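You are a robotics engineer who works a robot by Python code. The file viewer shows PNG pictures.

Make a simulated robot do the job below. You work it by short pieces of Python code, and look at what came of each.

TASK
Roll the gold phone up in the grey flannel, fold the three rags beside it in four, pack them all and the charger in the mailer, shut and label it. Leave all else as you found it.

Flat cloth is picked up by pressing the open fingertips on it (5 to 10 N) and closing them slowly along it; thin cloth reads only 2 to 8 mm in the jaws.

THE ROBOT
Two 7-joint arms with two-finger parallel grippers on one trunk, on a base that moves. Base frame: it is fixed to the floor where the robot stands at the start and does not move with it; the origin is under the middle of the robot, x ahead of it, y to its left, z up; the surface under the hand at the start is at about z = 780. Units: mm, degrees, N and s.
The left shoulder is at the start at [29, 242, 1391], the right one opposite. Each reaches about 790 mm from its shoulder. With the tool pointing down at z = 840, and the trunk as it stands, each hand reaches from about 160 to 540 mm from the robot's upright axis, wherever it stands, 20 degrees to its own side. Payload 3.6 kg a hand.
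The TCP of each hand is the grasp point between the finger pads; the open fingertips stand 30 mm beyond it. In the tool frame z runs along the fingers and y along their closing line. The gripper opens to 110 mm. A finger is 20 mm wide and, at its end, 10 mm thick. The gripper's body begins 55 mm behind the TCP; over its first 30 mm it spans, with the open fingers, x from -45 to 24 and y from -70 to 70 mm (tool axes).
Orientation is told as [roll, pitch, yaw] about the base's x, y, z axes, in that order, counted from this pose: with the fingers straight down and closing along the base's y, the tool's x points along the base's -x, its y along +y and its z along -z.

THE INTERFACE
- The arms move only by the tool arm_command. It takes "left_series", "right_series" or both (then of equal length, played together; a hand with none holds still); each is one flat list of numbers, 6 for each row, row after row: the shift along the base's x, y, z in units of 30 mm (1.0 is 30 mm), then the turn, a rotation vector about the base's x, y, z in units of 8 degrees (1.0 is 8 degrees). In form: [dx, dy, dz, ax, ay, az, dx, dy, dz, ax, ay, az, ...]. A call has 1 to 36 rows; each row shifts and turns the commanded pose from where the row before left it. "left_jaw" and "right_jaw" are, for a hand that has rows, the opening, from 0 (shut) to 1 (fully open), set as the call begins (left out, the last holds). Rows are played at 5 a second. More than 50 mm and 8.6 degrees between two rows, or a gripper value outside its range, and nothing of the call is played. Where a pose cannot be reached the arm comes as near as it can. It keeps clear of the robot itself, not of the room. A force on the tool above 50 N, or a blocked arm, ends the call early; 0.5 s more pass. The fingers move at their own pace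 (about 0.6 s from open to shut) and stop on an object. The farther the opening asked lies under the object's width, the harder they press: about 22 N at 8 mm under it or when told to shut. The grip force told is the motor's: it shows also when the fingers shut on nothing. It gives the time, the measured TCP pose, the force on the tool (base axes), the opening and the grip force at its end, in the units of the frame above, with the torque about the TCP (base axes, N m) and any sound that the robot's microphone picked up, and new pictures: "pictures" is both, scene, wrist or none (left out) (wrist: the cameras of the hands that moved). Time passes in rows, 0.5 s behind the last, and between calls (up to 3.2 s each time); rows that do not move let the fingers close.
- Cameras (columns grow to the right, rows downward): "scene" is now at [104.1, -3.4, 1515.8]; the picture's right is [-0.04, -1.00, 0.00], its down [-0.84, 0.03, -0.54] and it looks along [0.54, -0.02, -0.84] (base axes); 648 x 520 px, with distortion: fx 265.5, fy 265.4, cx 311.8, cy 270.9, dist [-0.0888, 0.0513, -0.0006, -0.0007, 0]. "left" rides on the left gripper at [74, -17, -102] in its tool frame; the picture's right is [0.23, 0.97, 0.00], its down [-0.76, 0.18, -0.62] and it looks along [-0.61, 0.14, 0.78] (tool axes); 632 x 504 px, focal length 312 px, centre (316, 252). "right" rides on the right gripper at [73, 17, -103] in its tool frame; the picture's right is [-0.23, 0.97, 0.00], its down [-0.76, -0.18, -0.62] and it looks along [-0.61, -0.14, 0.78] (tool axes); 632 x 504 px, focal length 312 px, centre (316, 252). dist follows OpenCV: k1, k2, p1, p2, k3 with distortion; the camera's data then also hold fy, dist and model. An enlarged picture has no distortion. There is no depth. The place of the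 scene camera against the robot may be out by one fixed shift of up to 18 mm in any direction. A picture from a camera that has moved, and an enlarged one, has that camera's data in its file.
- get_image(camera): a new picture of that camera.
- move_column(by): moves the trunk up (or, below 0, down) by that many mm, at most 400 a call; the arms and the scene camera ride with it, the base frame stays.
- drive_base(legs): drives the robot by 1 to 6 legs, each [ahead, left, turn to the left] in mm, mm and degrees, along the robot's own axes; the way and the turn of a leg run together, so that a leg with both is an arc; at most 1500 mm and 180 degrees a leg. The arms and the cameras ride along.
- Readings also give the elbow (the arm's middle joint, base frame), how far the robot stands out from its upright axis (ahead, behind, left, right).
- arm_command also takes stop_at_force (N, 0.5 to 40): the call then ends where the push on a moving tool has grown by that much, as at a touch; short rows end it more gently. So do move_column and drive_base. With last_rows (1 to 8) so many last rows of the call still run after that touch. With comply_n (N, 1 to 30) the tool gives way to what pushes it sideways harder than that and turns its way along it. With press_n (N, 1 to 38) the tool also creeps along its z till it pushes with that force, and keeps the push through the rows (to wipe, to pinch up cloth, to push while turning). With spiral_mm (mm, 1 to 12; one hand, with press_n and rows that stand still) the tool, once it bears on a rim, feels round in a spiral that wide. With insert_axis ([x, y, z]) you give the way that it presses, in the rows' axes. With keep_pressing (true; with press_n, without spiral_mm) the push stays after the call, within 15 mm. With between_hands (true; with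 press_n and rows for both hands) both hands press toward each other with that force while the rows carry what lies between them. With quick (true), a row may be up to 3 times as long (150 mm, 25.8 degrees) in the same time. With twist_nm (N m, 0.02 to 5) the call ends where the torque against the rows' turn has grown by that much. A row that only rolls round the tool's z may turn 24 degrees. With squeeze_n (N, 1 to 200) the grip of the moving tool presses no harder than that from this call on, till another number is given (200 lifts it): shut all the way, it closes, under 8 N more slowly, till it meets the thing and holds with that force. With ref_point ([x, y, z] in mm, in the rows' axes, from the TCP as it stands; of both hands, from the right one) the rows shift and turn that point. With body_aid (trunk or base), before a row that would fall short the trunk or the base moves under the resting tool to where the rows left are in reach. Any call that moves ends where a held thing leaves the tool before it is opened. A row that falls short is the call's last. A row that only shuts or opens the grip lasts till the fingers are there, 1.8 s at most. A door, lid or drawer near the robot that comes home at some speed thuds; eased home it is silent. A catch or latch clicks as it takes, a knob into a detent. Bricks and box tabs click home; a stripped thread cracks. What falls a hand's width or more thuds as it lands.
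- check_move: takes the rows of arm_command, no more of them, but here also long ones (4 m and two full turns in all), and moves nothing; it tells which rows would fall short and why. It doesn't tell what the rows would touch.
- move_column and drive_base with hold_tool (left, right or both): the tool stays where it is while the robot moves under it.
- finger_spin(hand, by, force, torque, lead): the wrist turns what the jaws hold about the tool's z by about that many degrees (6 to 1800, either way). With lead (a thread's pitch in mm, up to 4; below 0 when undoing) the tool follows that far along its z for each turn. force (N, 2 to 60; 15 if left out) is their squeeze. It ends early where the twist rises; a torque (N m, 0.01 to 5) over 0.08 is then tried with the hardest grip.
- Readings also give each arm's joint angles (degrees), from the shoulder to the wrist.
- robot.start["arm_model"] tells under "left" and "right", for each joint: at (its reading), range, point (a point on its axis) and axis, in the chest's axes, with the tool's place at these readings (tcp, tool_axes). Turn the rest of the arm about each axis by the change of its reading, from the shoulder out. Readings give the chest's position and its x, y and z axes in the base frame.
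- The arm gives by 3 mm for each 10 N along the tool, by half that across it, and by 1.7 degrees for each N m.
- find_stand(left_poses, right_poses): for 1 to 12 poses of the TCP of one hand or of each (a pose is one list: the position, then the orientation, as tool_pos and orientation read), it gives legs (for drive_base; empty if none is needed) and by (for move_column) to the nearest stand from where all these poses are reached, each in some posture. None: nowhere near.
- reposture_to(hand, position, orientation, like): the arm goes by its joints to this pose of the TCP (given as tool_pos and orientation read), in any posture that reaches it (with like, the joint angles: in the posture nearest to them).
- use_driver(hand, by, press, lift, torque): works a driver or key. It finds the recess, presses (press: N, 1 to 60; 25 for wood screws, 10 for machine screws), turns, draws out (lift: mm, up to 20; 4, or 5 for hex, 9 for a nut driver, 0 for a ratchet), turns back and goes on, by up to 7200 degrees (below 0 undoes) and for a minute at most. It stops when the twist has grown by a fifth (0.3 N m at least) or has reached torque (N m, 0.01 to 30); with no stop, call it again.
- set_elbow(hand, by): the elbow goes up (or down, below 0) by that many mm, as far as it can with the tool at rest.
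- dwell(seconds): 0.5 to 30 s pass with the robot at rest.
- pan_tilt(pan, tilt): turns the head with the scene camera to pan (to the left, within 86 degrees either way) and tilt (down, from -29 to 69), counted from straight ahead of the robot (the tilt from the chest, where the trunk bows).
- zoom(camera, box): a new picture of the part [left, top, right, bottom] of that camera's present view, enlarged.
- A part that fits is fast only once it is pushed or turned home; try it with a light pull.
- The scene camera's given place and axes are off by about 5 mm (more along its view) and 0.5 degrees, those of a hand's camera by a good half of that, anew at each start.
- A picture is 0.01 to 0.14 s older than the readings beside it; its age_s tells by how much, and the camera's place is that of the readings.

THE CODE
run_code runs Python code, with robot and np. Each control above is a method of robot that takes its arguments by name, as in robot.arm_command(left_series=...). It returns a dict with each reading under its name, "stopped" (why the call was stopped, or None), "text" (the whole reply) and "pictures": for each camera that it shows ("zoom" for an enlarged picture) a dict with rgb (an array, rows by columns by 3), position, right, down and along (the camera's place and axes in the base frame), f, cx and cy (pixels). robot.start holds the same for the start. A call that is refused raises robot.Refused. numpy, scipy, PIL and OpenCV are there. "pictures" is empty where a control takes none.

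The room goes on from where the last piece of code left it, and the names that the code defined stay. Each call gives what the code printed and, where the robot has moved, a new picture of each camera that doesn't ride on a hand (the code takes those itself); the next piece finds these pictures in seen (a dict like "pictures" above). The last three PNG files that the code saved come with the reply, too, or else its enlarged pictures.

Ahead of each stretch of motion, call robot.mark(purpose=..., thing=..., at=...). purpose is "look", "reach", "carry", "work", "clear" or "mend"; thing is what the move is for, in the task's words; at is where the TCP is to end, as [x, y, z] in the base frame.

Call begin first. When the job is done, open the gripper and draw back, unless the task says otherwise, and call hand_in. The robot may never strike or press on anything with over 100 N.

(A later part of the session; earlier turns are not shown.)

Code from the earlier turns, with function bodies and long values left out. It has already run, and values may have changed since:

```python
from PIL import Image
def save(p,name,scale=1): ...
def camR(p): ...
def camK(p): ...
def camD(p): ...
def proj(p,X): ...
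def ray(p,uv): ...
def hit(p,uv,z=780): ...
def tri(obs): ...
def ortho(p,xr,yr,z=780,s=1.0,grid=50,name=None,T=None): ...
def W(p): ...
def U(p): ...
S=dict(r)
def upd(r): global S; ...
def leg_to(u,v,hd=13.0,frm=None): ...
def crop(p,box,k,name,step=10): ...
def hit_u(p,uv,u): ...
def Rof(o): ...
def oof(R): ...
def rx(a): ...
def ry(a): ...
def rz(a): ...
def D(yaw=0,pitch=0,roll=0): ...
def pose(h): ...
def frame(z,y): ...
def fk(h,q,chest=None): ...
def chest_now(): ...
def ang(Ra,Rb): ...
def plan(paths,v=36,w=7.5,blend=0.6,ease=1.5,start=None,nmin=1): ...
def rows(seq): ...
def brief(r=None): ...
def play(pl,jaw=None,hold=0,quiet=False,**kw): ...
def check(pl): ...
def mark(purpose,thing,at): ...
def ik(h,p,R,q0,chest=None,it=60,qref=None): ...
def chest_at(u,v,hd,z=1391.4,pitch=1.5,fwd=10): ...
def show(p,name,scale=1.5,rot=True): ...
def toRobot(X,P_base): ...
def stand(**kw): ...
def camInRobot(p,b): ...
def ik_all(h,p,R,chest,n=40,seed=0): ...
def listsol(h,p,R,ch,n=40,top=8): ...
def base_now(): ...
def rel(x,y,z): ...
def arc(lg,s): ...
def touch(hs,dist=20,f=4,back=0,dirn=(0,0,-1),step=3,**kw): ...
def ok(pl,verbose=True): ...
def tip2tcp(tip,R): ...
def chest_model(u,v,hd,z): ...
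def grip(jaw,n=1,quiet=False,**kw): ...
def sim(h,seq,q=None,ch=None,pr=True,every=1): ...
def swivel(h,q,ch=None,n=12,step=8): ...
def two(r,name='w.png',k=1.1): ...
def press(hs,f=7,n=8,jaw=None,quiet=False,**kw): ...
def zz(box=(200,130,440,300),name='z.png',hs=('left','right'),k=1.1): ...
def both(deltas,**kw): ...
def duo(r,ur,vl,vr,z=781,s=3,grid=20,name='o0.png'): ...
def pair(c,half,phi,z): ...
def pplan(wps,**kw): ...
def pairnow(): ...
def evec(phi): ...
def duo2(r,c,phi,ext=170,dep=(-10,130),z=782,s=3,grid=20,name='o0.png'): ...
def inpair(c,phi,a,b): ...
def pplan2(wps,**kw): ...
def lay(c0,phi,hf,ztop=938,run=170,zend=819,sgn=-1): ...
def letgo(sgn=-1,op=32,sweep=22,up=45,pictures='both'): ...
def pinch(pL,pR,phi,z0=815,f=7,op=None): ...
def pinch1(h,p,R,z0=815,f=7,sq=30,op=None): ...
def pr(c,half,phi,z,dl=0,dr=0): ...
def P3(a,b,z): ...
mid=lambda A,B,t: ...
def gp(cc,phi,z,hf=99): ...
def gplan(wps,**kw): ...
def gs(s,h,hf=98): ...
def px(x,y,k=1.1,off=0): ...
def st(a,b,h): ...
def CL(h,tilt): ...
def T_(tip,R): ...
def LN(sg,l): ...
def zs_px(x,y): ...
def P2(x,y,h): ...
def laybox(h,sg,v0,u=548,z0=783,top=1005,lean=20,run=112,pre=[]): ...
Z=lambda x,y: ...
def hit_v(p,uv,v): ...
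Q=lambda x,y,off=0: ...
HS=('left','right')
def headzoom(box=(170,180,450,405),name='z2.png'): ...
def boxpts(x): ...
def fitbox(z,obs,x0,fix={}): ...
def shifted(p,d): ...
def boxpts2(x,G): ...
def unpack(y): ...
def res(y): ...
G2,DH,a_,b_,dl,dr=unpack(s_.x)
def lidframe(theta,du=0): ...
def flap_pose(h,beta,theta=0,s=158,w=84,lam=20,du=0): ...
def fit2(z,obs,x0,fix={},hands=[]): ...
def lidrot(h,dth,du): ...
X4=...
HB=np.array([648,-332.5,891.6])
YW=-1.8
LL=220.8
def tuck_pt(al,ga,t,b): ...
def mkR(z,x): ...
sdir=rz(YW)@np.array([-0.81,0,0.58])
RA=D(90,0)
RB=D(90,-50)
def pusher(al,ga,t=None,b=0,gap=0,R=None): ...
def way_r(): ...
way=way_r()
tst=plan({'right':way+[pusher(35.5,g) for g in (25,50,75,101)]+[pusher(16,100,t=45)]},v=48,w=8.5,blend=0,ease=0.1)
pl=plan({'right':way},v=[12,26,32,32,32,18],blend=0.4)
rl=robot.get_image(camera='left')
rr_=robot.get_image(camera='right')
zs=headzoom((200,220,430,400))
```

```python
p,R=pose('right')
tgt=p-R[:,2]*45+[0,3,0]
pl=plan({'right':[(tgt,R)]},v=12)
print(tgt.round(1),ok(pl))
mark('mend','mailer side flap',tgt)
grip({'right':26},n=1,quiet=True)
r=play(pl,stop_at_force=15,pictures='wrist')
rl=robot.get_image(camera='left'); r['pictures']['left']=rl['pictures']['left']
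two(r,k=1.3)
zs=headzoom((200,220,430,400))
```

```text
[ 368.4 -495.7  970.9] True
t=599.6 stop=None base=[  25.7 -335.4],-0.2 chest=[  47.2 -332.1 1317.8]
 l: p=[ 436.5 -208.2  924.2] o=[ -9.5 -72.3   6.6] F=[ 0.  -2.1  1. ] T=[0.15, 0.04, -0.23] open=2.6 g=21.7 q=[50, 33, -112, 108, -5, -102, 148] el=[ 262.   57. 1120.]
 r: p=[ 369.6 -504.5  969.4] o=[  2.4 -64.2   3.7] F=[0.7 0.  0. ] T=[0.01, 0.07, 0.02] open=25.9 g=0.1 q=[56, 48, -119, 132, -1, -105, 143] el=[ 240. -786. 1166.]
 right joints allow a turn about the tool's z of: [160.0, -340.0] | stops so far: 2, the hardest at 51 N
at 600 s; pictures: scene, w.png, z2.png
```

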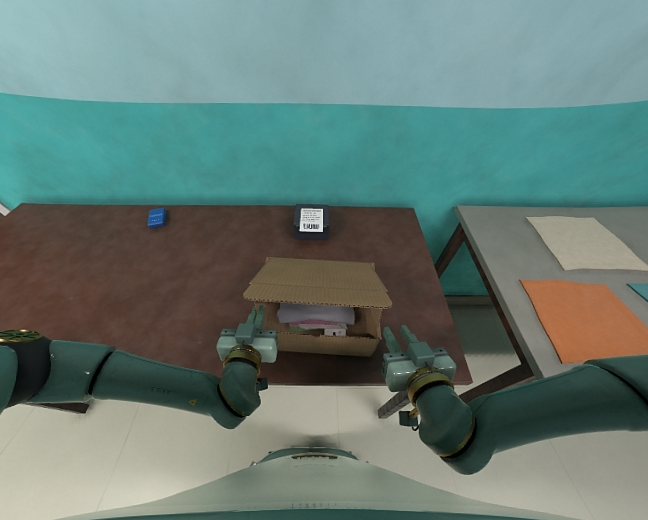

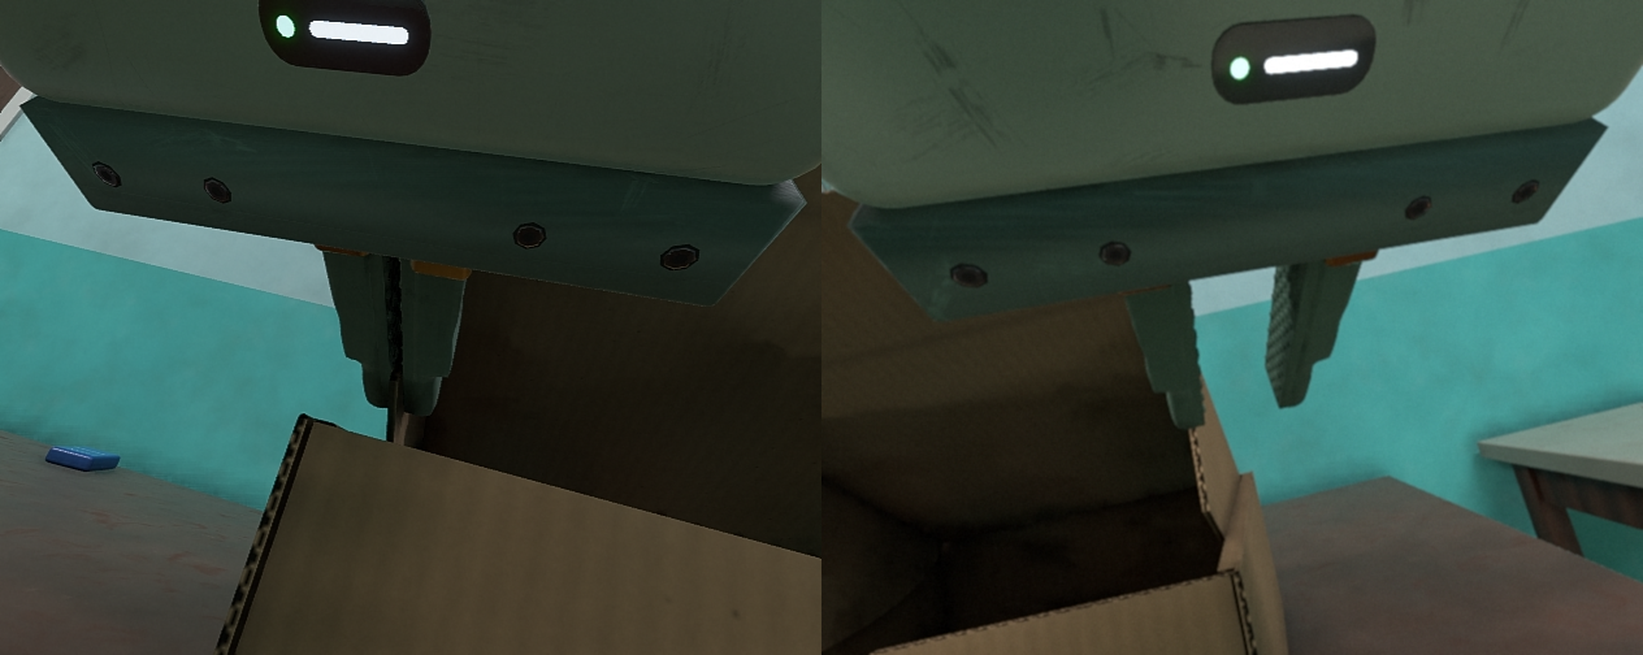

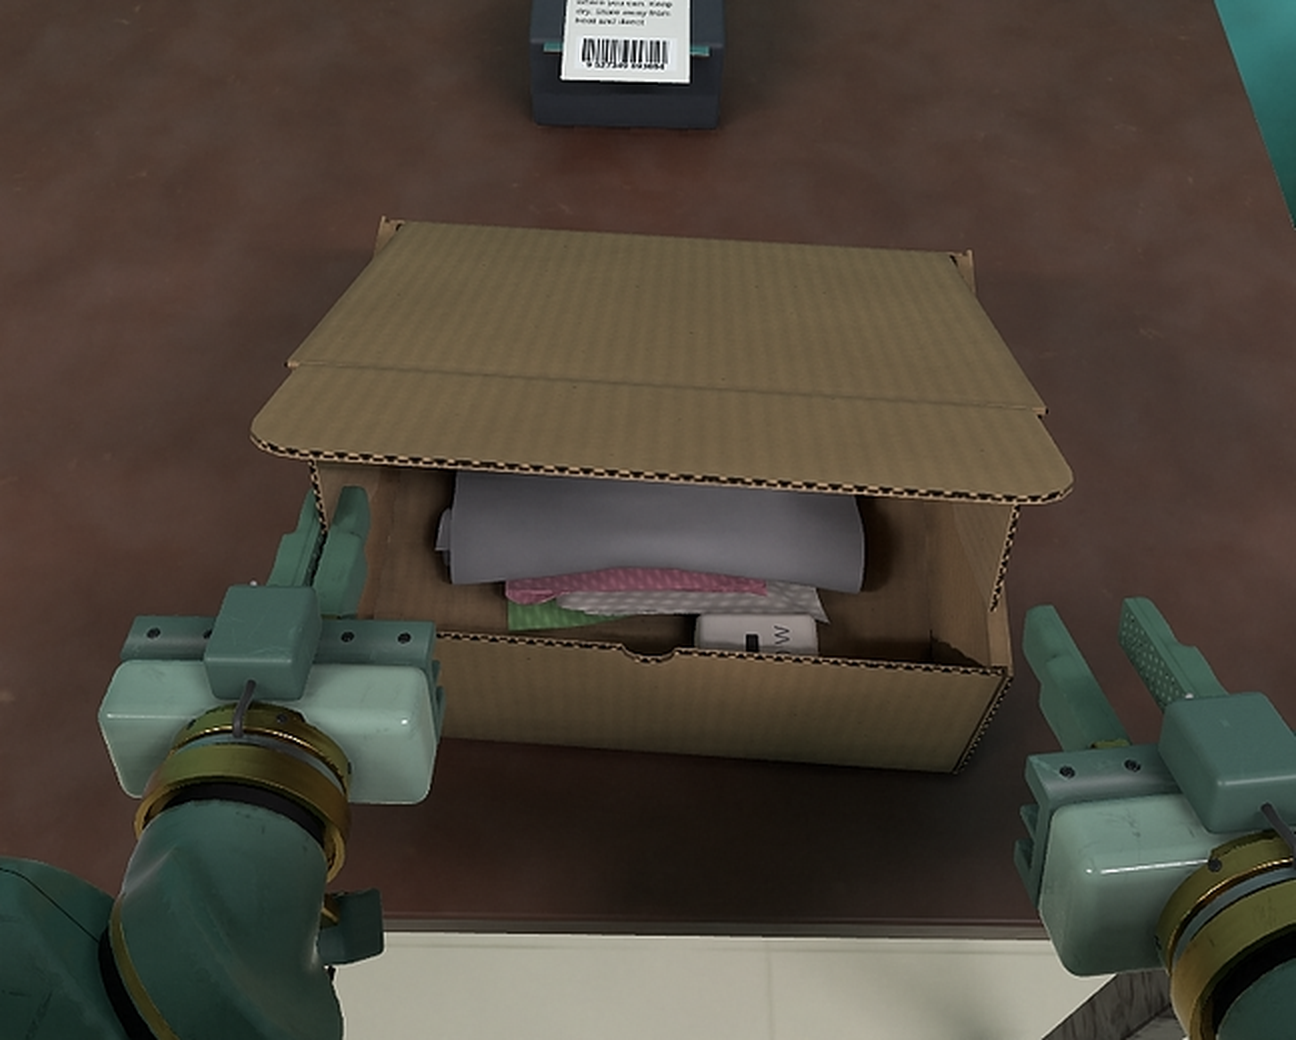

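```python
print(G2)
obs=dict(btopL=(383,217),btopR=(972,251),lidL=(288,365),lidR=(1047,412),tuckL=(289,455),tuckR=(1030,500),ftopR=(1008,670))
x=fit2(zs,obs,[648,-345,-2,55,92,92,0],fix={4:92,5:92})
P=boxpts2(x,G2)
for k,v in P.items(): print(k,v.round(1), (proj(shifted(zs,DH),W(v[None]))[0]*2).round(0))
```

```text
{'z': np.float64(891.5752602696606), 'hw': np.float64(140.08713754225226), 'dep': np.float64(223.7547063034748), 'ow': np.float64(149.58433084746957), 'bk': np.float64(1.5670652398323028), 'w': np.float64(102.8103626820814), 's1': np.float64(177.50812593533158), 's0': np.float64(95.31422188035086), 'L': np.float64(220.80627392150788), 'tw': np.float64(115.62816461666215), 'T': np.float64(79.87368423802204)}
u,v,yaw,theta,bL,bR,gamma [ 640.  -357.3   -4.    54.9   92.    92.    -0. ] rms px 2.5
footL [ 649.9 -217.6  891.6] [406. 223.]
ftopL [ 427.4 -192.4  891.6] [296. 623.]
fbotL [ 427.4 -192.4  781. ] [338. 724.]
btopL [ 652.1 -208.2  891.6] [388. 220.]
bbotL [ 652.1 -208.2  781. ] [413. 346.]
tipL [ 445.8 -206.8  909.7] [329. 564.]
lowL [ 512.9 -211.5  862.4] [373. 483.]
lidL [ 469.6 -206.4 1018.6] [288. 367.]
tuckL [ 402.9 -224.7 1064.6] [288. 455.]
footR [ 630.2 -497.1  891.6] [953. 252.]
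ftopR [ 406.3 -490.8  891.6] [1013.  670.]
fbotR [ 406.3 -490.8  781. ] [964. 767.]
btopR [ 631.1 -506.6  891.6] [972. 251.]
bbotR [ 631.1 -506.6  781. ] [935. 376.]
tipR [ 426.6 -479.1  909.7] [986. 605.]
lowR [ 493.7 -483.8  862.4] [954. 518.]
lidR [ 450.1 -482.9 1018.6] [1045.  410.]
tuckR [ 386.6 -455.4 1064.6] [1026.  499.]
at 600 s; pictures: none, as the robot has not moved
```

```python
HB=np.array([x[0],x[1],891.6]); YW=x[2]; AL=90-x[3]
def handpts(h,op=0):
    P=[]
    def box(xr,yr,zr,s=8):
        g=[np.linspace(a,b,max(2,int(abs(b-a)/s)+1)) for a,b in(xr,yr,zr)]
        P.append(np.stack(np.meshgrid(*g),-1).reshape(-1,3))
    for sg in(1,-1):
        box((-10,10),(sg*op/2,sg*(op/2+10)),(10,30),5); box((-11,11),(sg*op/2,sg*(op/2+17)),(-55,10),6)
    nf=sum(len(p) for p in P)
    box((-24,24),(-72,72),(-115,-55)); box((-45,-24),(-22,22),(-100,-55)); box((-40,40),(-40,40),(-220,-115),12)
    box((55,95),(-17-22,-17+22) if h=='left' else (17-22,17+22),(-125,-88))
    return np.vstack(P),nf
def panels(al,ga):
    B=rz(YW); a=np.radians(al); e=np.radians(al-ga)
    dl=B@[-np.cos(a),0,np.sin(a)]; nl=B@[np.sin(a),0,np.cos(a)]; y=B@[0,1,0]; xx=B@[-1,0,0]; zz_=np.array([0,0,1.])
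    dt=B@[-np.cos(e),0,np.sin(e)]
    return dict(lid=(HB-140*y,dl,LL,y,280),tuck=(HB+LL*dl-138*y,dt,80,y,276),
      flL=(HB+140*y+20*dl,dl,195,-nl,103),flR=(HB-140*y+20*dl,dl,195,-nl,103),
      front=(HB+224*xx-150*y,y,300,-zz_,110),sL=(HB+150*y,xx,224,-zz_,110),sR=(HB-150*y,xx,224,-zz_,110))
def dpan(Q,pn):
    o,a,la,b,lb=pn; d=Q-o; s=np.clip(d@a,0,la); t=np.clip(d@b,0,lb)
    return np.linalg.norm(d-s[:,None]*a-t[:,None]*b,axis=1).min()
def clear(h,p,R,al,ga,op=0):
    Pn,nf=handpts(h,op); Q=p+Pn@R.T; pn=panels(al,ga)
    f=min((dpan(Q[:nf],v),k) for k,v in pn.items()); b=min((dpan(Q[nf:],v),k) for k,v in pn.items())
    return f"fing {f[0]:.0f} {f[1]} | body {b[0]:.0f} {b[1]}"
from scipy.spatial import cKDTree
def hh(pl_,Rl,pr_,Rr,opl=0,opr=0):
    A=pl_+handpts('left',opl)[0]@Rl.T; B=pr_+handpts('right',opr)[0]@Rr.T
    return cKDTree(A).query(B)[0].min()
def pusher(al,ga,t=None,b=0,gap=0,R=None):
    k=np.clip((AL-al+ga)/101,0,1); R=rz(YW)@mid(RA,RB,k) if R is None else R
    c_,m=tuck_pt(al,ga,(64-10*k) if t is None else t,b)
    return T_(c_+m*(1.7+gap+10*abs(R[:,1]@m)+10*abs(R[:,0]@m)),R)
p,R=pose('right')
wp=[(p+[-2,-60,22],D(8,-55)),T_([400,-575,1045],D(35,-22)),T_([408,-510,1105],D(65,-4)),pusher(AL,0,gap=30,b=-22),pusher(AL,0,gap=6)]
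pl=plan({'right':wp},v=[36,36,36,36,16])
print(ok(pl),len(pl['right']))
for p_,R_ in pl['right']: print(p_.round(),clear('right',p_,R_,AL,0,10))
sim('right',pl['right'],every=3)
pL,RL=pose('left')
for ga in (0,20,40,60,80,101):
    p_,R_=pusher(AL,ga); print(ga,p_.round(),clear('right',p_,R_,AL,ga),round(hh(pL,RL,p_,R_)), 'L:',clear('left',pL,RL,AL,ga))
```

```text
right hand would fall short: row 5, 6, 7, 8, 9 (row 5: joint 4 at its end (1 is at the shoulder); short by 15.0 mm and 7.0 degrees; another posture of the arm reaches the last pose; with body_aid the robot looks for a place from which the rows are in reach)
False 21
[ 370. -504.  969.] fing 15 flR | body 57 tuck
[ 369. -515.  973.] fing 24 flR | body 56 tuck
[ 368. -544.  985.] fing 51 flR | body 60 tuck
[ 370. -563.  998.] fing 70 flR | body 59 tuck
[ 373. -567. 1012.] fing 75 flR | body 53 tuck
[ 377. -569. 1026.] fing 73 tuck | body 50 tuck
[ 380. -571. 1040.] fing 71 tuck | body 51 tuck
[ 384. -573. 1055.] fing 71 tuck | body 57 tuck
[ 388. -572. 1069.] fing 70 tuck | body 64 tuck
[ 391. -565. 1082.] fing 63 tuck | body 74 tuck
[ 395. -551. 1095.] fing 54 tuck | body 85 tuck
[ 399. -538. 1109.] fing 46 tuck | body 97 tuck
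[ 402. -523. 1122.] fing 42 tuck | body 110 tuck
[ 406. -505. 1131.] fing 40 tuck | body 119 tuck
[ 411. -475. 1130.] fing 36 tuck | body 119 tuck
[ 416. -440. 1126.] fing 33 tuck | body 115 tuck
[ 421. -405. 1121.] fing 31 tuck | body 111 tuck
[ 425. -374. 1116.] fing 28 tuck | body 106 tuck
[ 422. -356. 1108.] fing 19 tuck | body 98 tuck
[ 417. -345. 1100.] fing 9 tuck | body 90 tuck
[ 415. -341. 1096.] fing 5 tuck | body 87 tuck
[ 369. -515.  973.] [  57.   50. -119.  133.    1. -104.  141.] 0 el [ 237. -795. 1175.]
[ 373. -567. 1012.] [  76.   63. -121.  142.   24.  -92.  117.] 13 el [ 220. -839. 1253.]
[ 384. -573. 1055.] [  96.   64. -119.  142.   62.  -83.   86.] 10 el [ 225. -844. 1312.]
[ 395. -551. 1095.] [ 109.   57. -116.  136.   95.  -84.   61.] 0 el [ 257. -820. 1356.]
[ 406. -505. 1131.] [ 113.   44. -112.  124.  119.  -89.   39.] 0 el [ 300. -770. 1389.]
[ 421. -405. 1121.] [ 108.   25. -108.  111.  124.  -89.   29.] 0 el [ 354. -679. 1382.]
[ 417. -345. 1100.] [ 104.   14. -107.  103.  123.  -88.   27.] 0 el [ 373. -621. 1364.]
[ 415. -341. 1096.] [ 103.   13. -107.  103.  122.  -88.   27.] 0 el [ 374. -618. 1363.]
0 [ 412. -341. 1092.] fing 2 tuck | body 82 tuck 109 L: fing 0 flL | body 32 flL
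20 [ 397. -340. 1070.] fing 2 tuck | body 83 tuck 89 L: fing 0 flL | body 32 flL
40 [ 390. -340. 1046.] fing 2 tuck | body 84 tuck 71 L: fing 0 flL | body 23 tuck
60 [ 391. -340. 1023.] fing 2 tuck | body 86 tuck 60 L: fing 0 flL | body 1 tuck
80 [ 399. -340. 1004.] fing 2 tuck | body 82 tuck 45 L: fing 0 flL | body 20 tuck
101 [ 411. -341.  990.] fing 2 tuck | body 75 tuck 36 L: fing 0 flL | body 32 flL
at 600 s; pictures: scene
```

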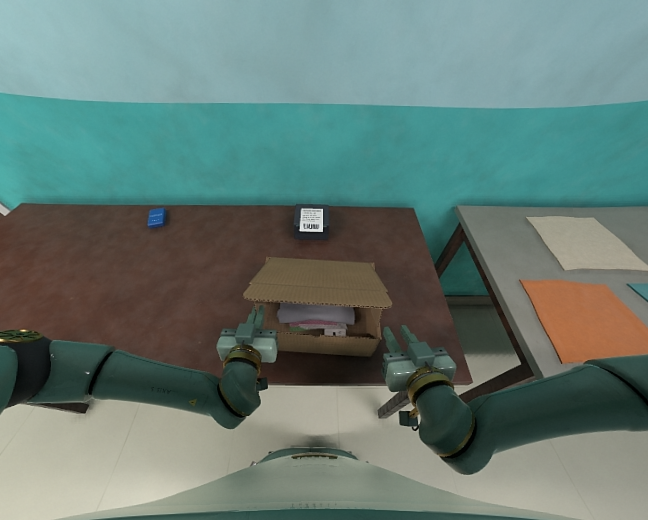

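```python
from PIL import ImageDraw
zs=headzoom((205,290,305,385),name='z2.png')
im=Image.open('z2.png'); dr=ImageDraw.Draw(im); zz2=shifted(zs,DH)
k=1296/zs['rgb'].shape[1]; k2=1040/zs['rgb'].shape[0]
def pj(P): return proj(zz2,W(np.array(P)[None]))[0]*[k,k2]
def drawbox(p,R,xr,yr,zr,col):
    import itertools
    C=list(itertools.product(xr,yr,zr))
    for a in C:
        for b in C:
            if sum(i!=j for i,j in zip(a,b))==1: dr.line([tuple(pj(p+R@np.array(a,float))),tuple(pj(p+R@np.array(b,float)))],fill=col,width=2)
drawbox(pL,RL,(-45,-24),(-22,22),(-100,-55),'red'); drawbox(pL,RL,(-10,10),(-11,11),(10,30),'yellow')
im.save('z2.png'); print(zs['rgb'].shape)
```

```text
(520, 648, 3)
at 600 s; pictures: z2.png
```

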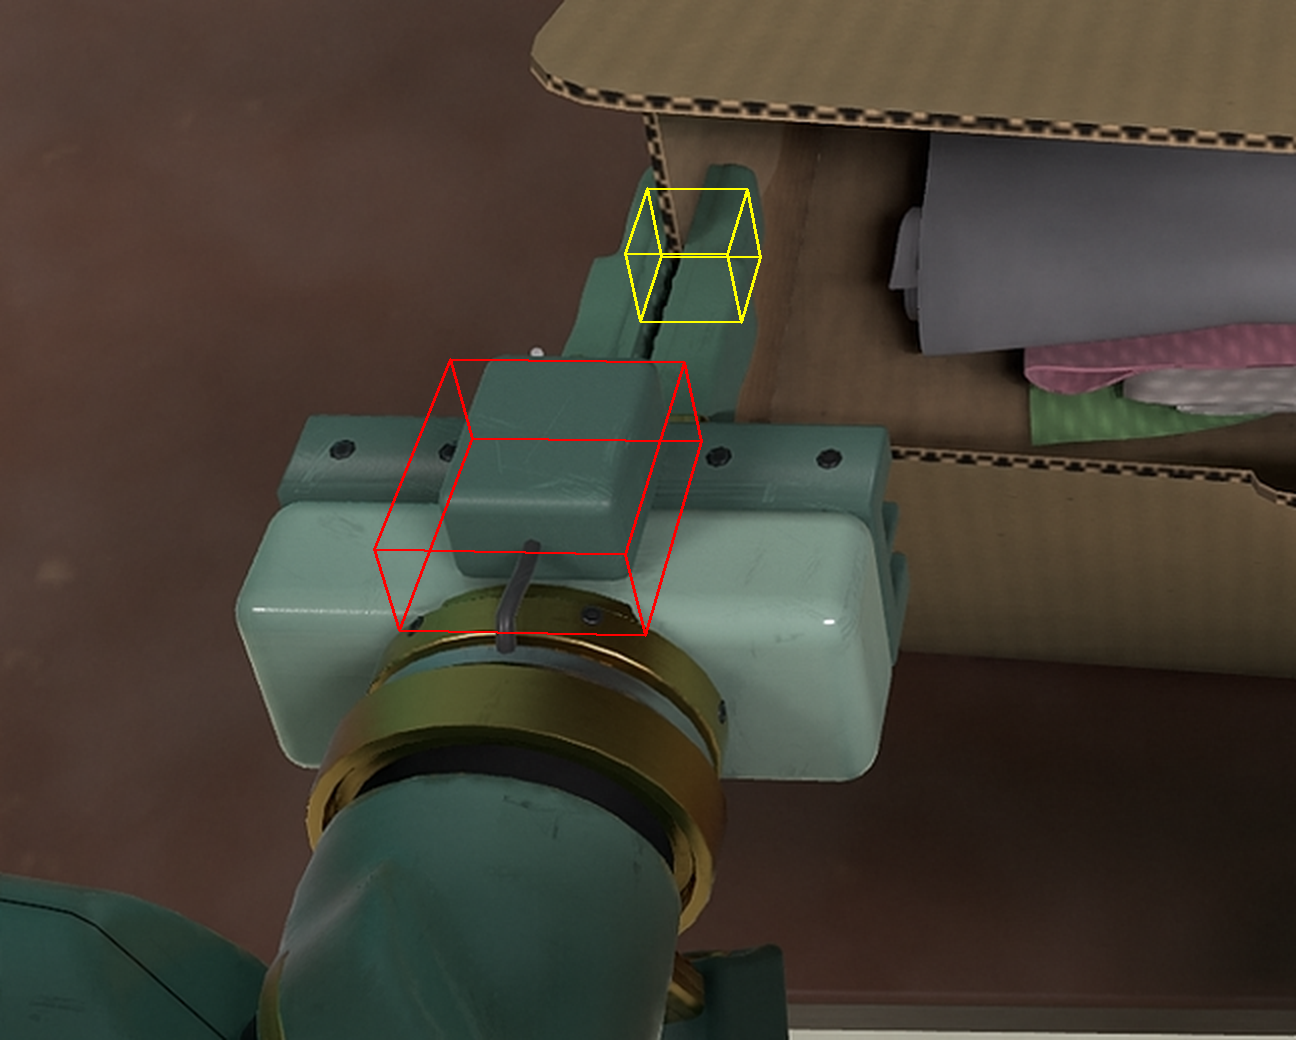

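```python
print([j['range'] for j in robot.start['arm_model']['left']['joints']] if 'joints' in robot.start['arm_model']['left'] else robot.start['arm_model']['left'])
gp=pL+RL[:,2]*20
RL2=rz(YW)@ry(-8)@rz(-YW)@RL; pL2=gp-RL2[:,2]*20
print(oof(RL2),pL2.round(1))
for ga in (50,55,60,65,70): print(ga,clear('left',pL,RL,AL,ga),'||',clear('left',pL2,RL2,AL,ga))
p,R=pose('right')
wp=[(p+[12,-62,10],D(8,-55)),T_([445,-585,1030],D(35,-22)),T_([432,-515,1098],D(65,-4)),pusher(AL,0,gap=30,b=-22),pusher(AL,0,gap=6)]
wl=[(pL+(pL2-pL)*t,mid(RL,RL2,t)) for t in (0,.3,.6,.9,1)]
pl=plan({'right':wp,'left':wl},v=[36,36,36,36,16])
print(ok(pl),len(pl['right']))
for p_,R_ in pl['right']: print(p_.round(),clear('right',p_,R_,AL,0,10))
sim('right',pl['right'],every=3); sim('left',pl['left'],every=10)
```

```text
{'at': [30.04, 18.17, -43.98, 101.4, 87.36, -139.16, 102.02], 'range': [[-66.0, 170.0], [-23.0, 147.0], [-147.0, 147.0], [2.0, 144.0], [-164.0, 164.0], [-164.0, 164.0], [-172.0, 172.0]], 'point': [[19.5, 173.7, 0.2], [19.5, 241.8, 0.2], [64.0, 271.0, -76.7], [189.3, 319.8, -251.3], [264.5, 259.6, -243.2], [386.4, 120.9, -178.1], [387.7, 120.9, -233.1]], 'axis': [[0.0, -1.0, 0.0001], [0.8655, 0.0, 0.501], [-0.476, -0.3118, 0.8223], [-0.4886, -0.6837, -0.5421], [-0.6227, 0.7084, -0.3322], [-0.8596, 0.1755, 0.4799], [-0.0236, 0.0004, 0.9997]], 'slides': [False, False, False, False, False, False, False], 'tcp': [390.9, 120.8, -368.1], 'tool_axes': [[-0.9997, -0.0059, -0.0236], [-0.0059, 1.0, -0.0006], [0.0236, -0.0004, -0.9997]]}
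[-18.1 -80.1  14.9] [ 435.9 -208.2  921.5]
50 fing 0 flL | body 11 tuck || fing 0 flL | body 22 tuck
55 fing 0 flL | body 6 tuck || fing 0 flL | body 16 tuck
60 fing 0 flL | body 1 tuck || fing 0 flL | body 12 tuck
65 fing 0 flL | body 6 tuck || fing 0 flL | body 11 tuck
70 fing 0 flL | body 9 tuck || fing 0 flL | body 15 tuck
True 21
[ 370. -504.  969.] fing 15 flR | body 57 tuck
[ 372. -516.  971.] fing 22 flR | body 55 tuck
[ 378. -546.  977.] fing 48 flR | body 58 tuck
[ 386. -565.  986.] fing 66 flR | body 53 tuck
[ 395. -571.  999.] fing 71 flR | body 41 tuck
[ 404. -574. 1013.] fing 73 flR | body 31 tuck
[ 413. -578. 1027.] fing 74 tuck | body 29 tuck
[ 422. -581. 1041.] fing 75 tuck | body 35 tuck
[ 430. -582. 1055.] fing 77 tuck | body 45 tuck
[ 433. -573. 1069.] fing 72 tuck | body 54 tuck
[ 432. -559. 1084.] fing 64 tuck | body 66 tuck
[ 432. -544. 1099.] fing 55 tuck | body 81 tuck
[ 431. -529. 1114.] fing 51 tuck | body 98 tuck
[ 430. -509. 1124.] fing 48 tuck | body 111 tuck
[ 429. -477. 1125.] fing 40 tuck | body 113 tuck
[ 429. -442. 1122.] fing 37 tuck | body 111 tuck
[ 428. -407. 1119.] fing 33 tuck | body 109 tuck
[ 427. -375. 1116.] fing 28 tuck | body 106 tuck
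[ 423. -356. 1108.] fing 19 tuck | body 98 tuck
[ 417. -345. 1100.] fing 9 tuck | body 90 tuck
[ 415. -341. 1096.] fing 5 tuck | body 87 tuck
[ 372. -516.  971.] [  57.   50. -120.  133.    1. -104.  141.] 0 el [ 238. -795. 1176.]
[ 395. -571.  999.] [  78.   61. -123.  139.   23.  -86.  116.] 0 el [ 229. -835. 1256.]
[ 422. -581. 1041.] [ 100.   61. -124.  135.   61.  -74.   81.] 0 el [ 239. -835. 1321.]
[ 432. -559. 1084.] [ 112.   53. -123.  127.   94.  -76.   52.] 0 el [ 268. -808. 1369.]
[ 430. -509. 1124.] [ 116.   41. -119.  119.  119.  -82.   31.] 0 el [ 304. -759. 1404.]
[ 428. -407. 1119.] [ 112.   23. -113.  109.  124.  -83.   25.] 0 el [ 352. -672. 1401.]
[ 417. -345. 1100.] [ 108.   12. -112.  103.  124.  -82.   24.] 0 el [ 370. -614. 1386.]
[ 415. -341. 1096.] [ 108.   12. -112.  103.  124.  -82.   24.] 0 el [ 371. -610. 1384.]
[ 437. -208.  924.] [  50.   33. -112.  108.   -5. -102.  148.] 0 el [ 262.   56. 1121.]
[ 436. -208.  923.] [  49.   32. -113.  106.   -9. -104.  151.] 0 el [ 258.   52. 1114.]
[ 436. -208.  921.] [  47.   31. -113.  103.  -13. -106.  154.] 0 el [ 254.   47. 1107.]
at 600 s; pictures: scene
```

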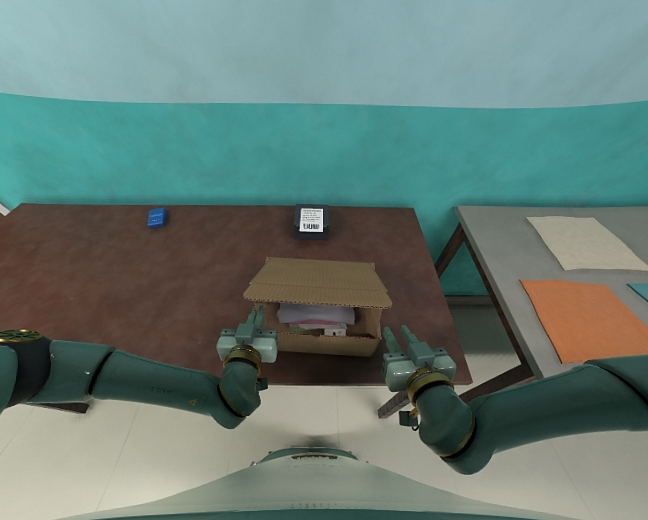

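```python
wp[0]=(p+[10,-68,10],D(8,-55))
pl=plan({'right':wp,'left':wl},v=[36,36,36,36,16])
fold=plan({'right':[pusher(AL,g) for g in range(0,102,10)]},start={'right':pl['right'][-1]},v=12,w=5)
q=sim('right',pl['right'],pr=False); sim('right',fold['right'],q=q,every=2)
if ok(pl):
    mark('reach','mailer tuck flap',wp[-1][0])
    r=play(pl,jaw={'right':0},pictures='wrist'); two(r,k=1.3); zs=headzoom((200,200,430,400))
```

```text
[ 413. -341. 1094.] [ 108.   11. -112.  103.  123.  -81.   24.] 0 el [ 371. -609. 1385.]
[ 401. -340. 1076.] [ 109.   10. -115.  110.  112.  -77.   34.] 0 el [ 371. -601. 1388.]
[ 392. -340. 1056.] [ 109.    6. -120.  115.   98.  -76.   47.] 0 el [ 372. -582. 1388.]
[ 390. -340. 1034.] [ 108.    1. -125.  118.   86.  -79.   62.] 0 el [ 373. -556. 1380.]
[ 395. -340. 1013.] [ 106.   -4. -130.  118.   77.  -86.   75.] 0 el [ 373. -528. 1366.]
[ 404. -341.  998.] [ 103.  -10. -136.  116.   72.  -94.   87.] 0 el [ 370. -501. 1348.]
[ 410. -341.  991.] [ 101.  -13. -139.  115.   71.  -99.   93.] 0 el [ 367. -486. 1337.]
t=604.5 stop=None base=[  25.7 -335.4],-0.2 chest=[  47.8 -331.7 1317.6]
 l: p=[ 436.3 -207.4  921.4] o=[-16.1 -79.4  13.1] F=[ 0.7 -0.3 -0.1] T=[0.13, 0.49, -0.04] open=2.6 g=22.7 q=[47, 31, -112, 103, -13, -105, 153] el=[ 254.   49. 1107.]
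 r: p=[ 416.1 -340.4 1096. ] o=[ 0.2 -0.1 85.9] F=[ 0.2  0.1 -0.1] T=[-0.02, 0.04, 0.01] open=0.0 g=17.4 q=[108, 12, -112, 103, 124, -82, 24] el=[ 370. -610. 1384.]
 left joints allow a turn about the tool's z of: [360.0, -80.0] | right joints allow a turn about the tool's z of: [190.0, -230.0] | stops so far: 2, the hardest at 51 N
at 605 s; pictures: scene, w.png, z2.png
```

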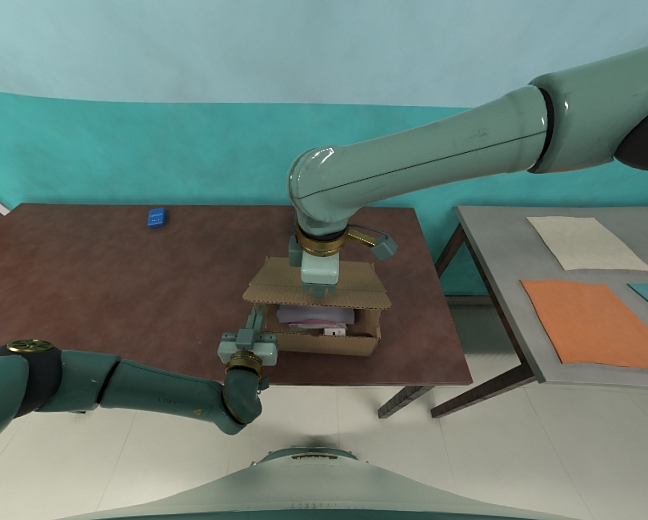

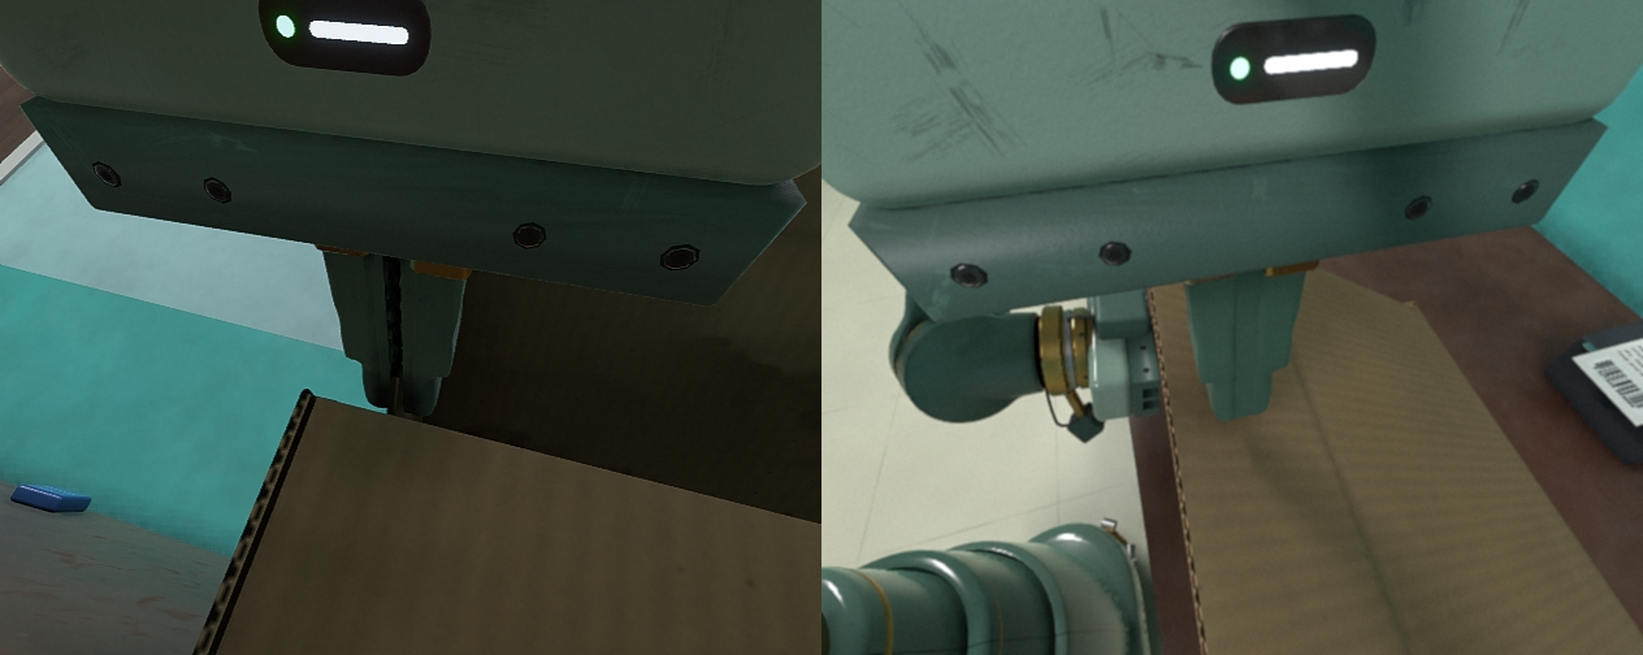

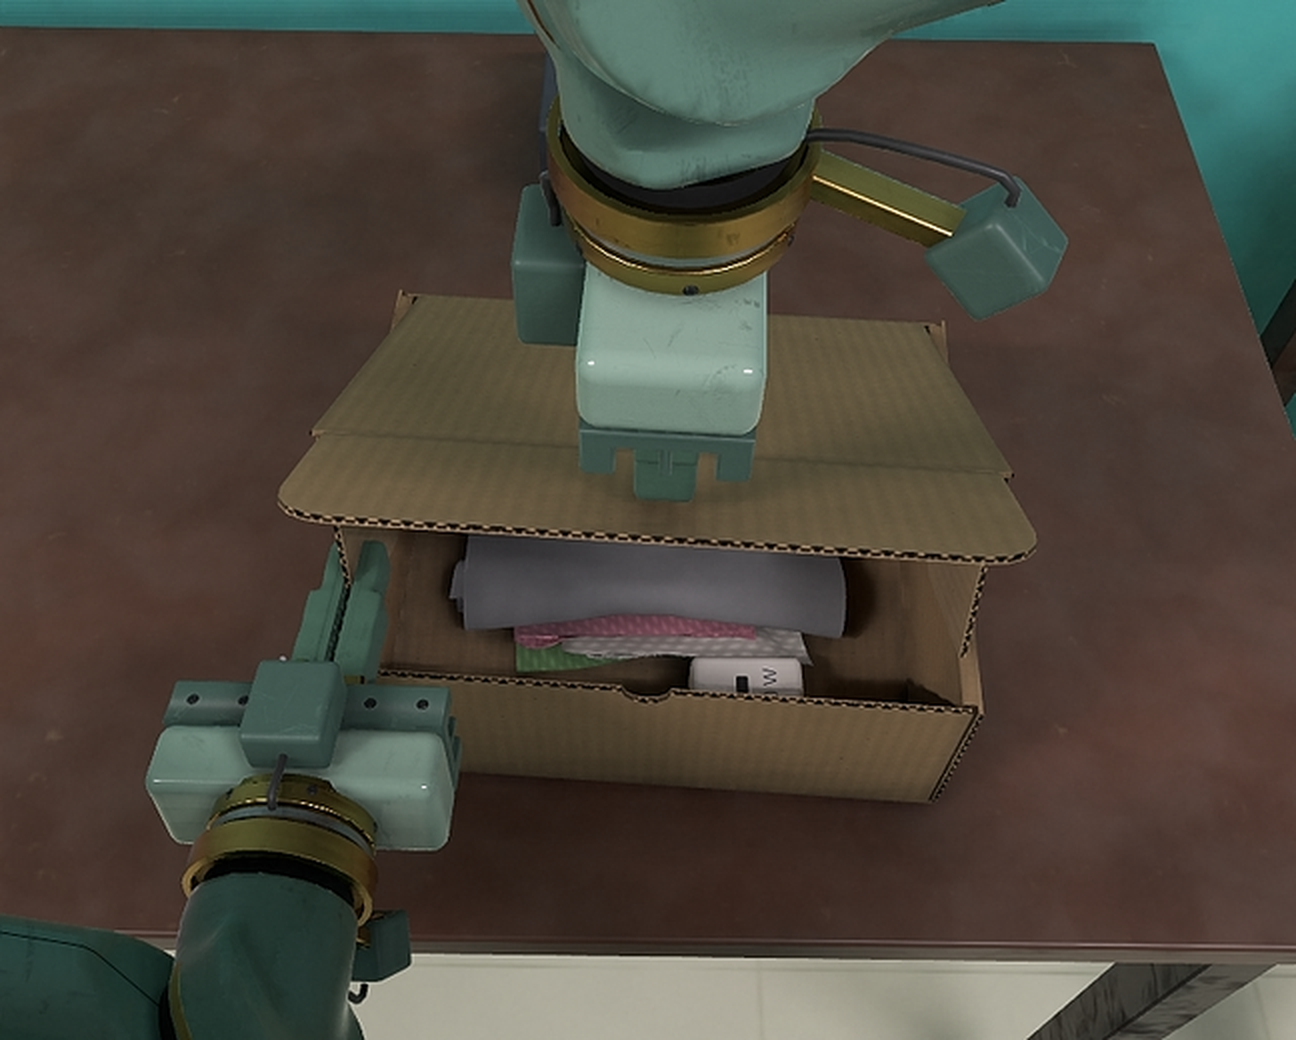

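```python
obs=dict(btopL=(400,291),btopR=(945,323),lidL=(312,433),lidR=(1013,476),tuckL=(313,520),tuckR=(997,561),ftopR=(979,709),fbotR=(935,801))
x2=fit2(zs,obs,x,fix={4:92,5:92})
P=boxpts2(x2,G2)
for k in obs: print(k,obs[k], (proj(shifted(zs,DH),W(P[k][None]))[0]*2).round(0))
```

```text
u,v,yaw,theta,bL,bR,gamma [ 640.4 -355.6   -4.    55.4   92.    92.     0.3] rms px 2.3
btopL (400, 291) [405. 294.]
btopR (945, 323) [944. 323.]
lidL (312, 433) [312. 434.]
lidR (1013, 476) [1011.  474.]
tuckL (313, 520) [312. 520.]
tuckR (997, 561) [993. 561.]
ftopR (979, 709) [983. 710.]
fbotR (935, 801) [938. 800.]
at 605 s; pictures: none, as the robot has not moved
```

```python
x=x2; HB=np.array([x[0],x[1],891.6]); YW=x[2]; AL=90-x[3]
fold=plan({'right':[pusher(AL,g) for g in (0,10,20,30,40,50,60)]},v=12,w=5)
if ok(fold):
    mark('work','mailer tuck flap',pusher(AL,101)[0])
    r=play(fold,stop_at_force=14,pictures='wrist'); r['pictures']['left']=robot.get_image(camera='left')['pictures']['left']; two(r,k=1.3); zs=headzoom((200,200,430,400))
```

```text
t=608.5 stop=None base=[  25.7 -335.4],-0.2 chest=[  47.5 -331.5 1317.6]
 l: p=[ 436.2 -207.2  921. ] o=[-16.9 -79.9  14.1] F=[0.3 0.3 0. ] T=[0.12, 0.21, 0.02] open=2.6 g=21.3 q=[47, 31, -112, 103, -13, -105, 153] el=[ 252.   48. 1106.]
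 r: p=[ 390.2 -337.6 1023.3] o=[-29.9  -0.3  86.2] F=[0.1 0.4 5.3] T=[0.05, -0.02, 0.02] open=0.0 g=17.2 q=[106, -1, -126, 119, 81, -84, 69] el=[ 375. -545. 1368.]
 right joints allow a turn about the tool's z of: [100.0, -250.0] | stops so far: 2, the hardest at 51 N
at 609 s; pictures: scene, w.png, z2.png
```

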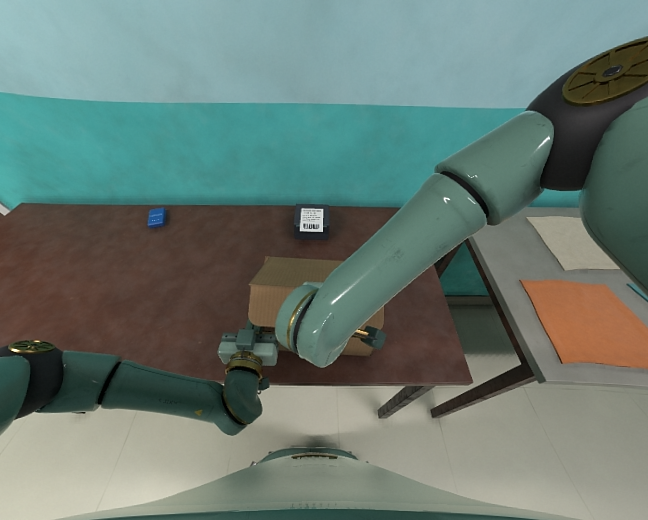

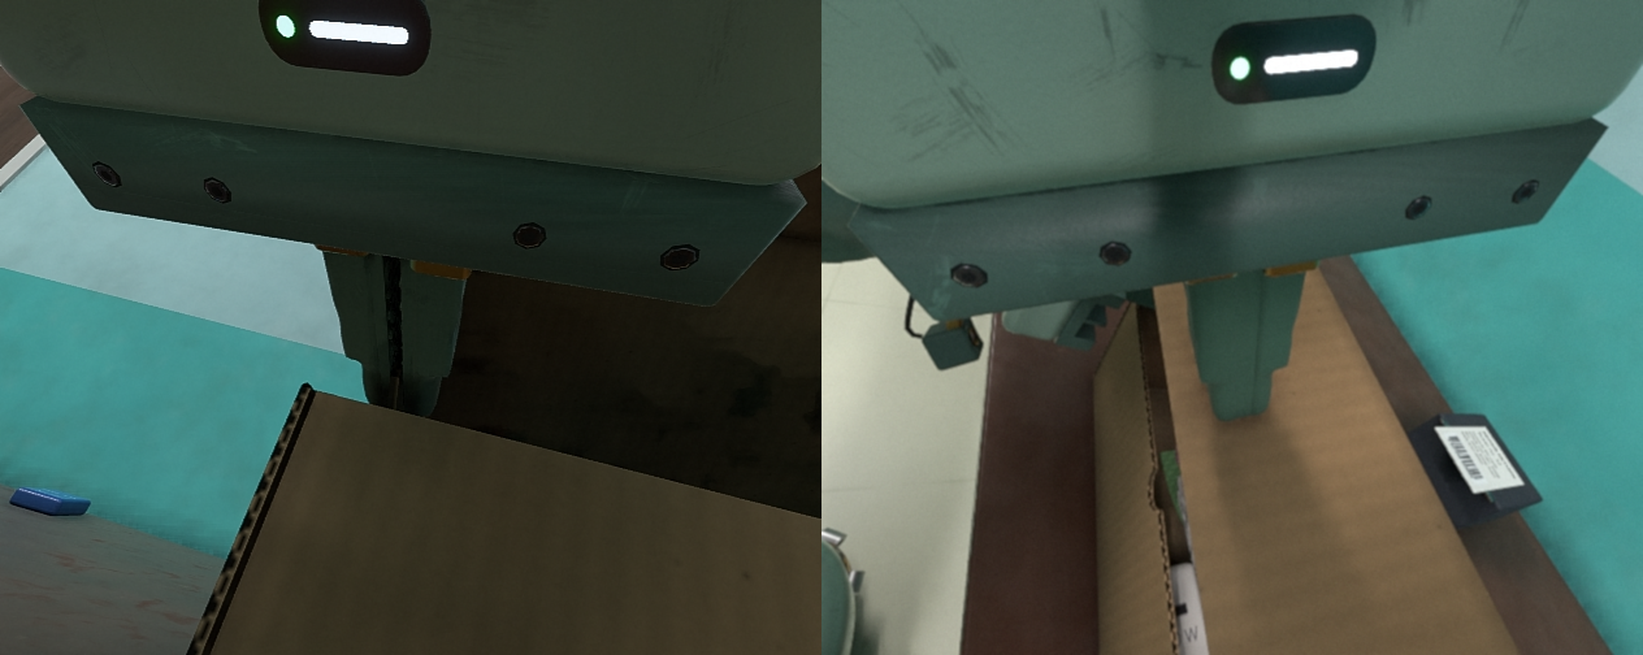

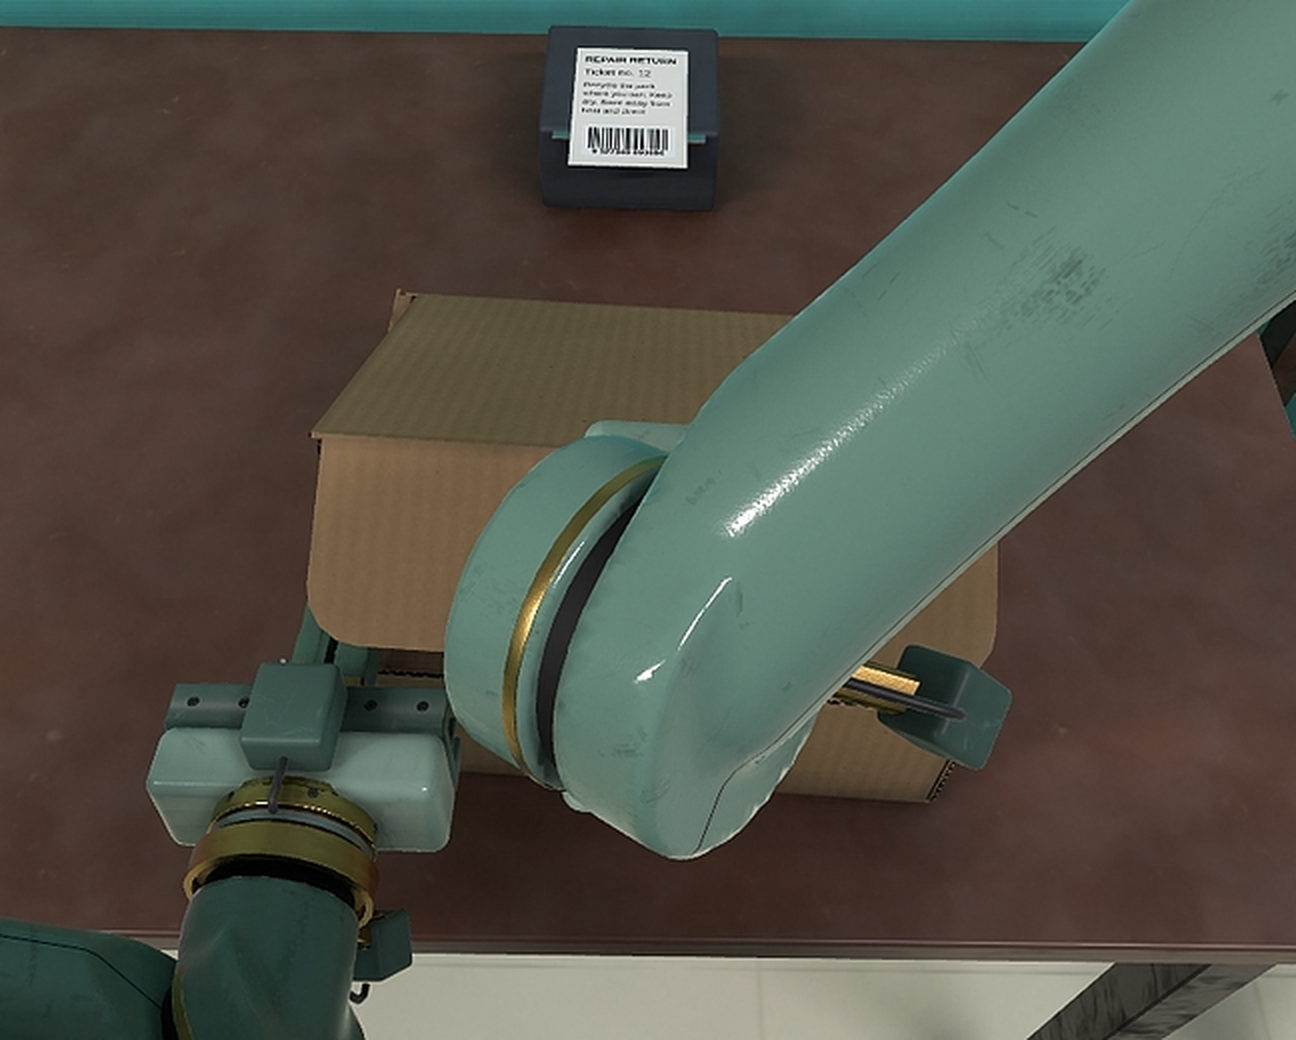

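```python
fold=plan({'right':[pusher(AL,g) for g in (70,80,90,100)]+[pusher(AL,90,R=pusher(AL,100)[1],t=54)]},v=12,w=5,blend=0.2)
if ok(fold):
    r=play(fold,stop_at_force=14,pictures='wrist',hold=0); r['pictures']['left']=robot.get_image(camera='left')['pictures']['left']; two(r,k=1.3); zs=headzoom((200,200,430,400))
```

```text
t=610.8 stop=None base=[  25.7 -335.4],-0.2 chest=[  47.4 -331.3 1317.3]
 l: p=[ 436.7 -207.3  921.9] o=[-17.4 -79.5  14.6] F=[ 1.7  0.1 -0.2] T=[0.1, 0.35, 0.07] open=2.6 g=21.6 q=[47, 31, -112, 103, -13, -105, 153] el=[ 254.   49. 1106.]
 r: p=[ 403.  -338.4  993. ] o=[-49.5   0.   86.2] F=[-1.8  0.5  4.3] T=[0.0, -0.07, 0.02] open=0.0 g=17.6 q=[92, -5, -131, 116, 70, -112, 89] el=[ 376. -526. 1294.]
 right joints allow a turn about the tool's z of: [180.0, -270.0] | stops so far: 2, the hardest at 51 N
at 611 s; pictures: scene, w.png, z2.png
```

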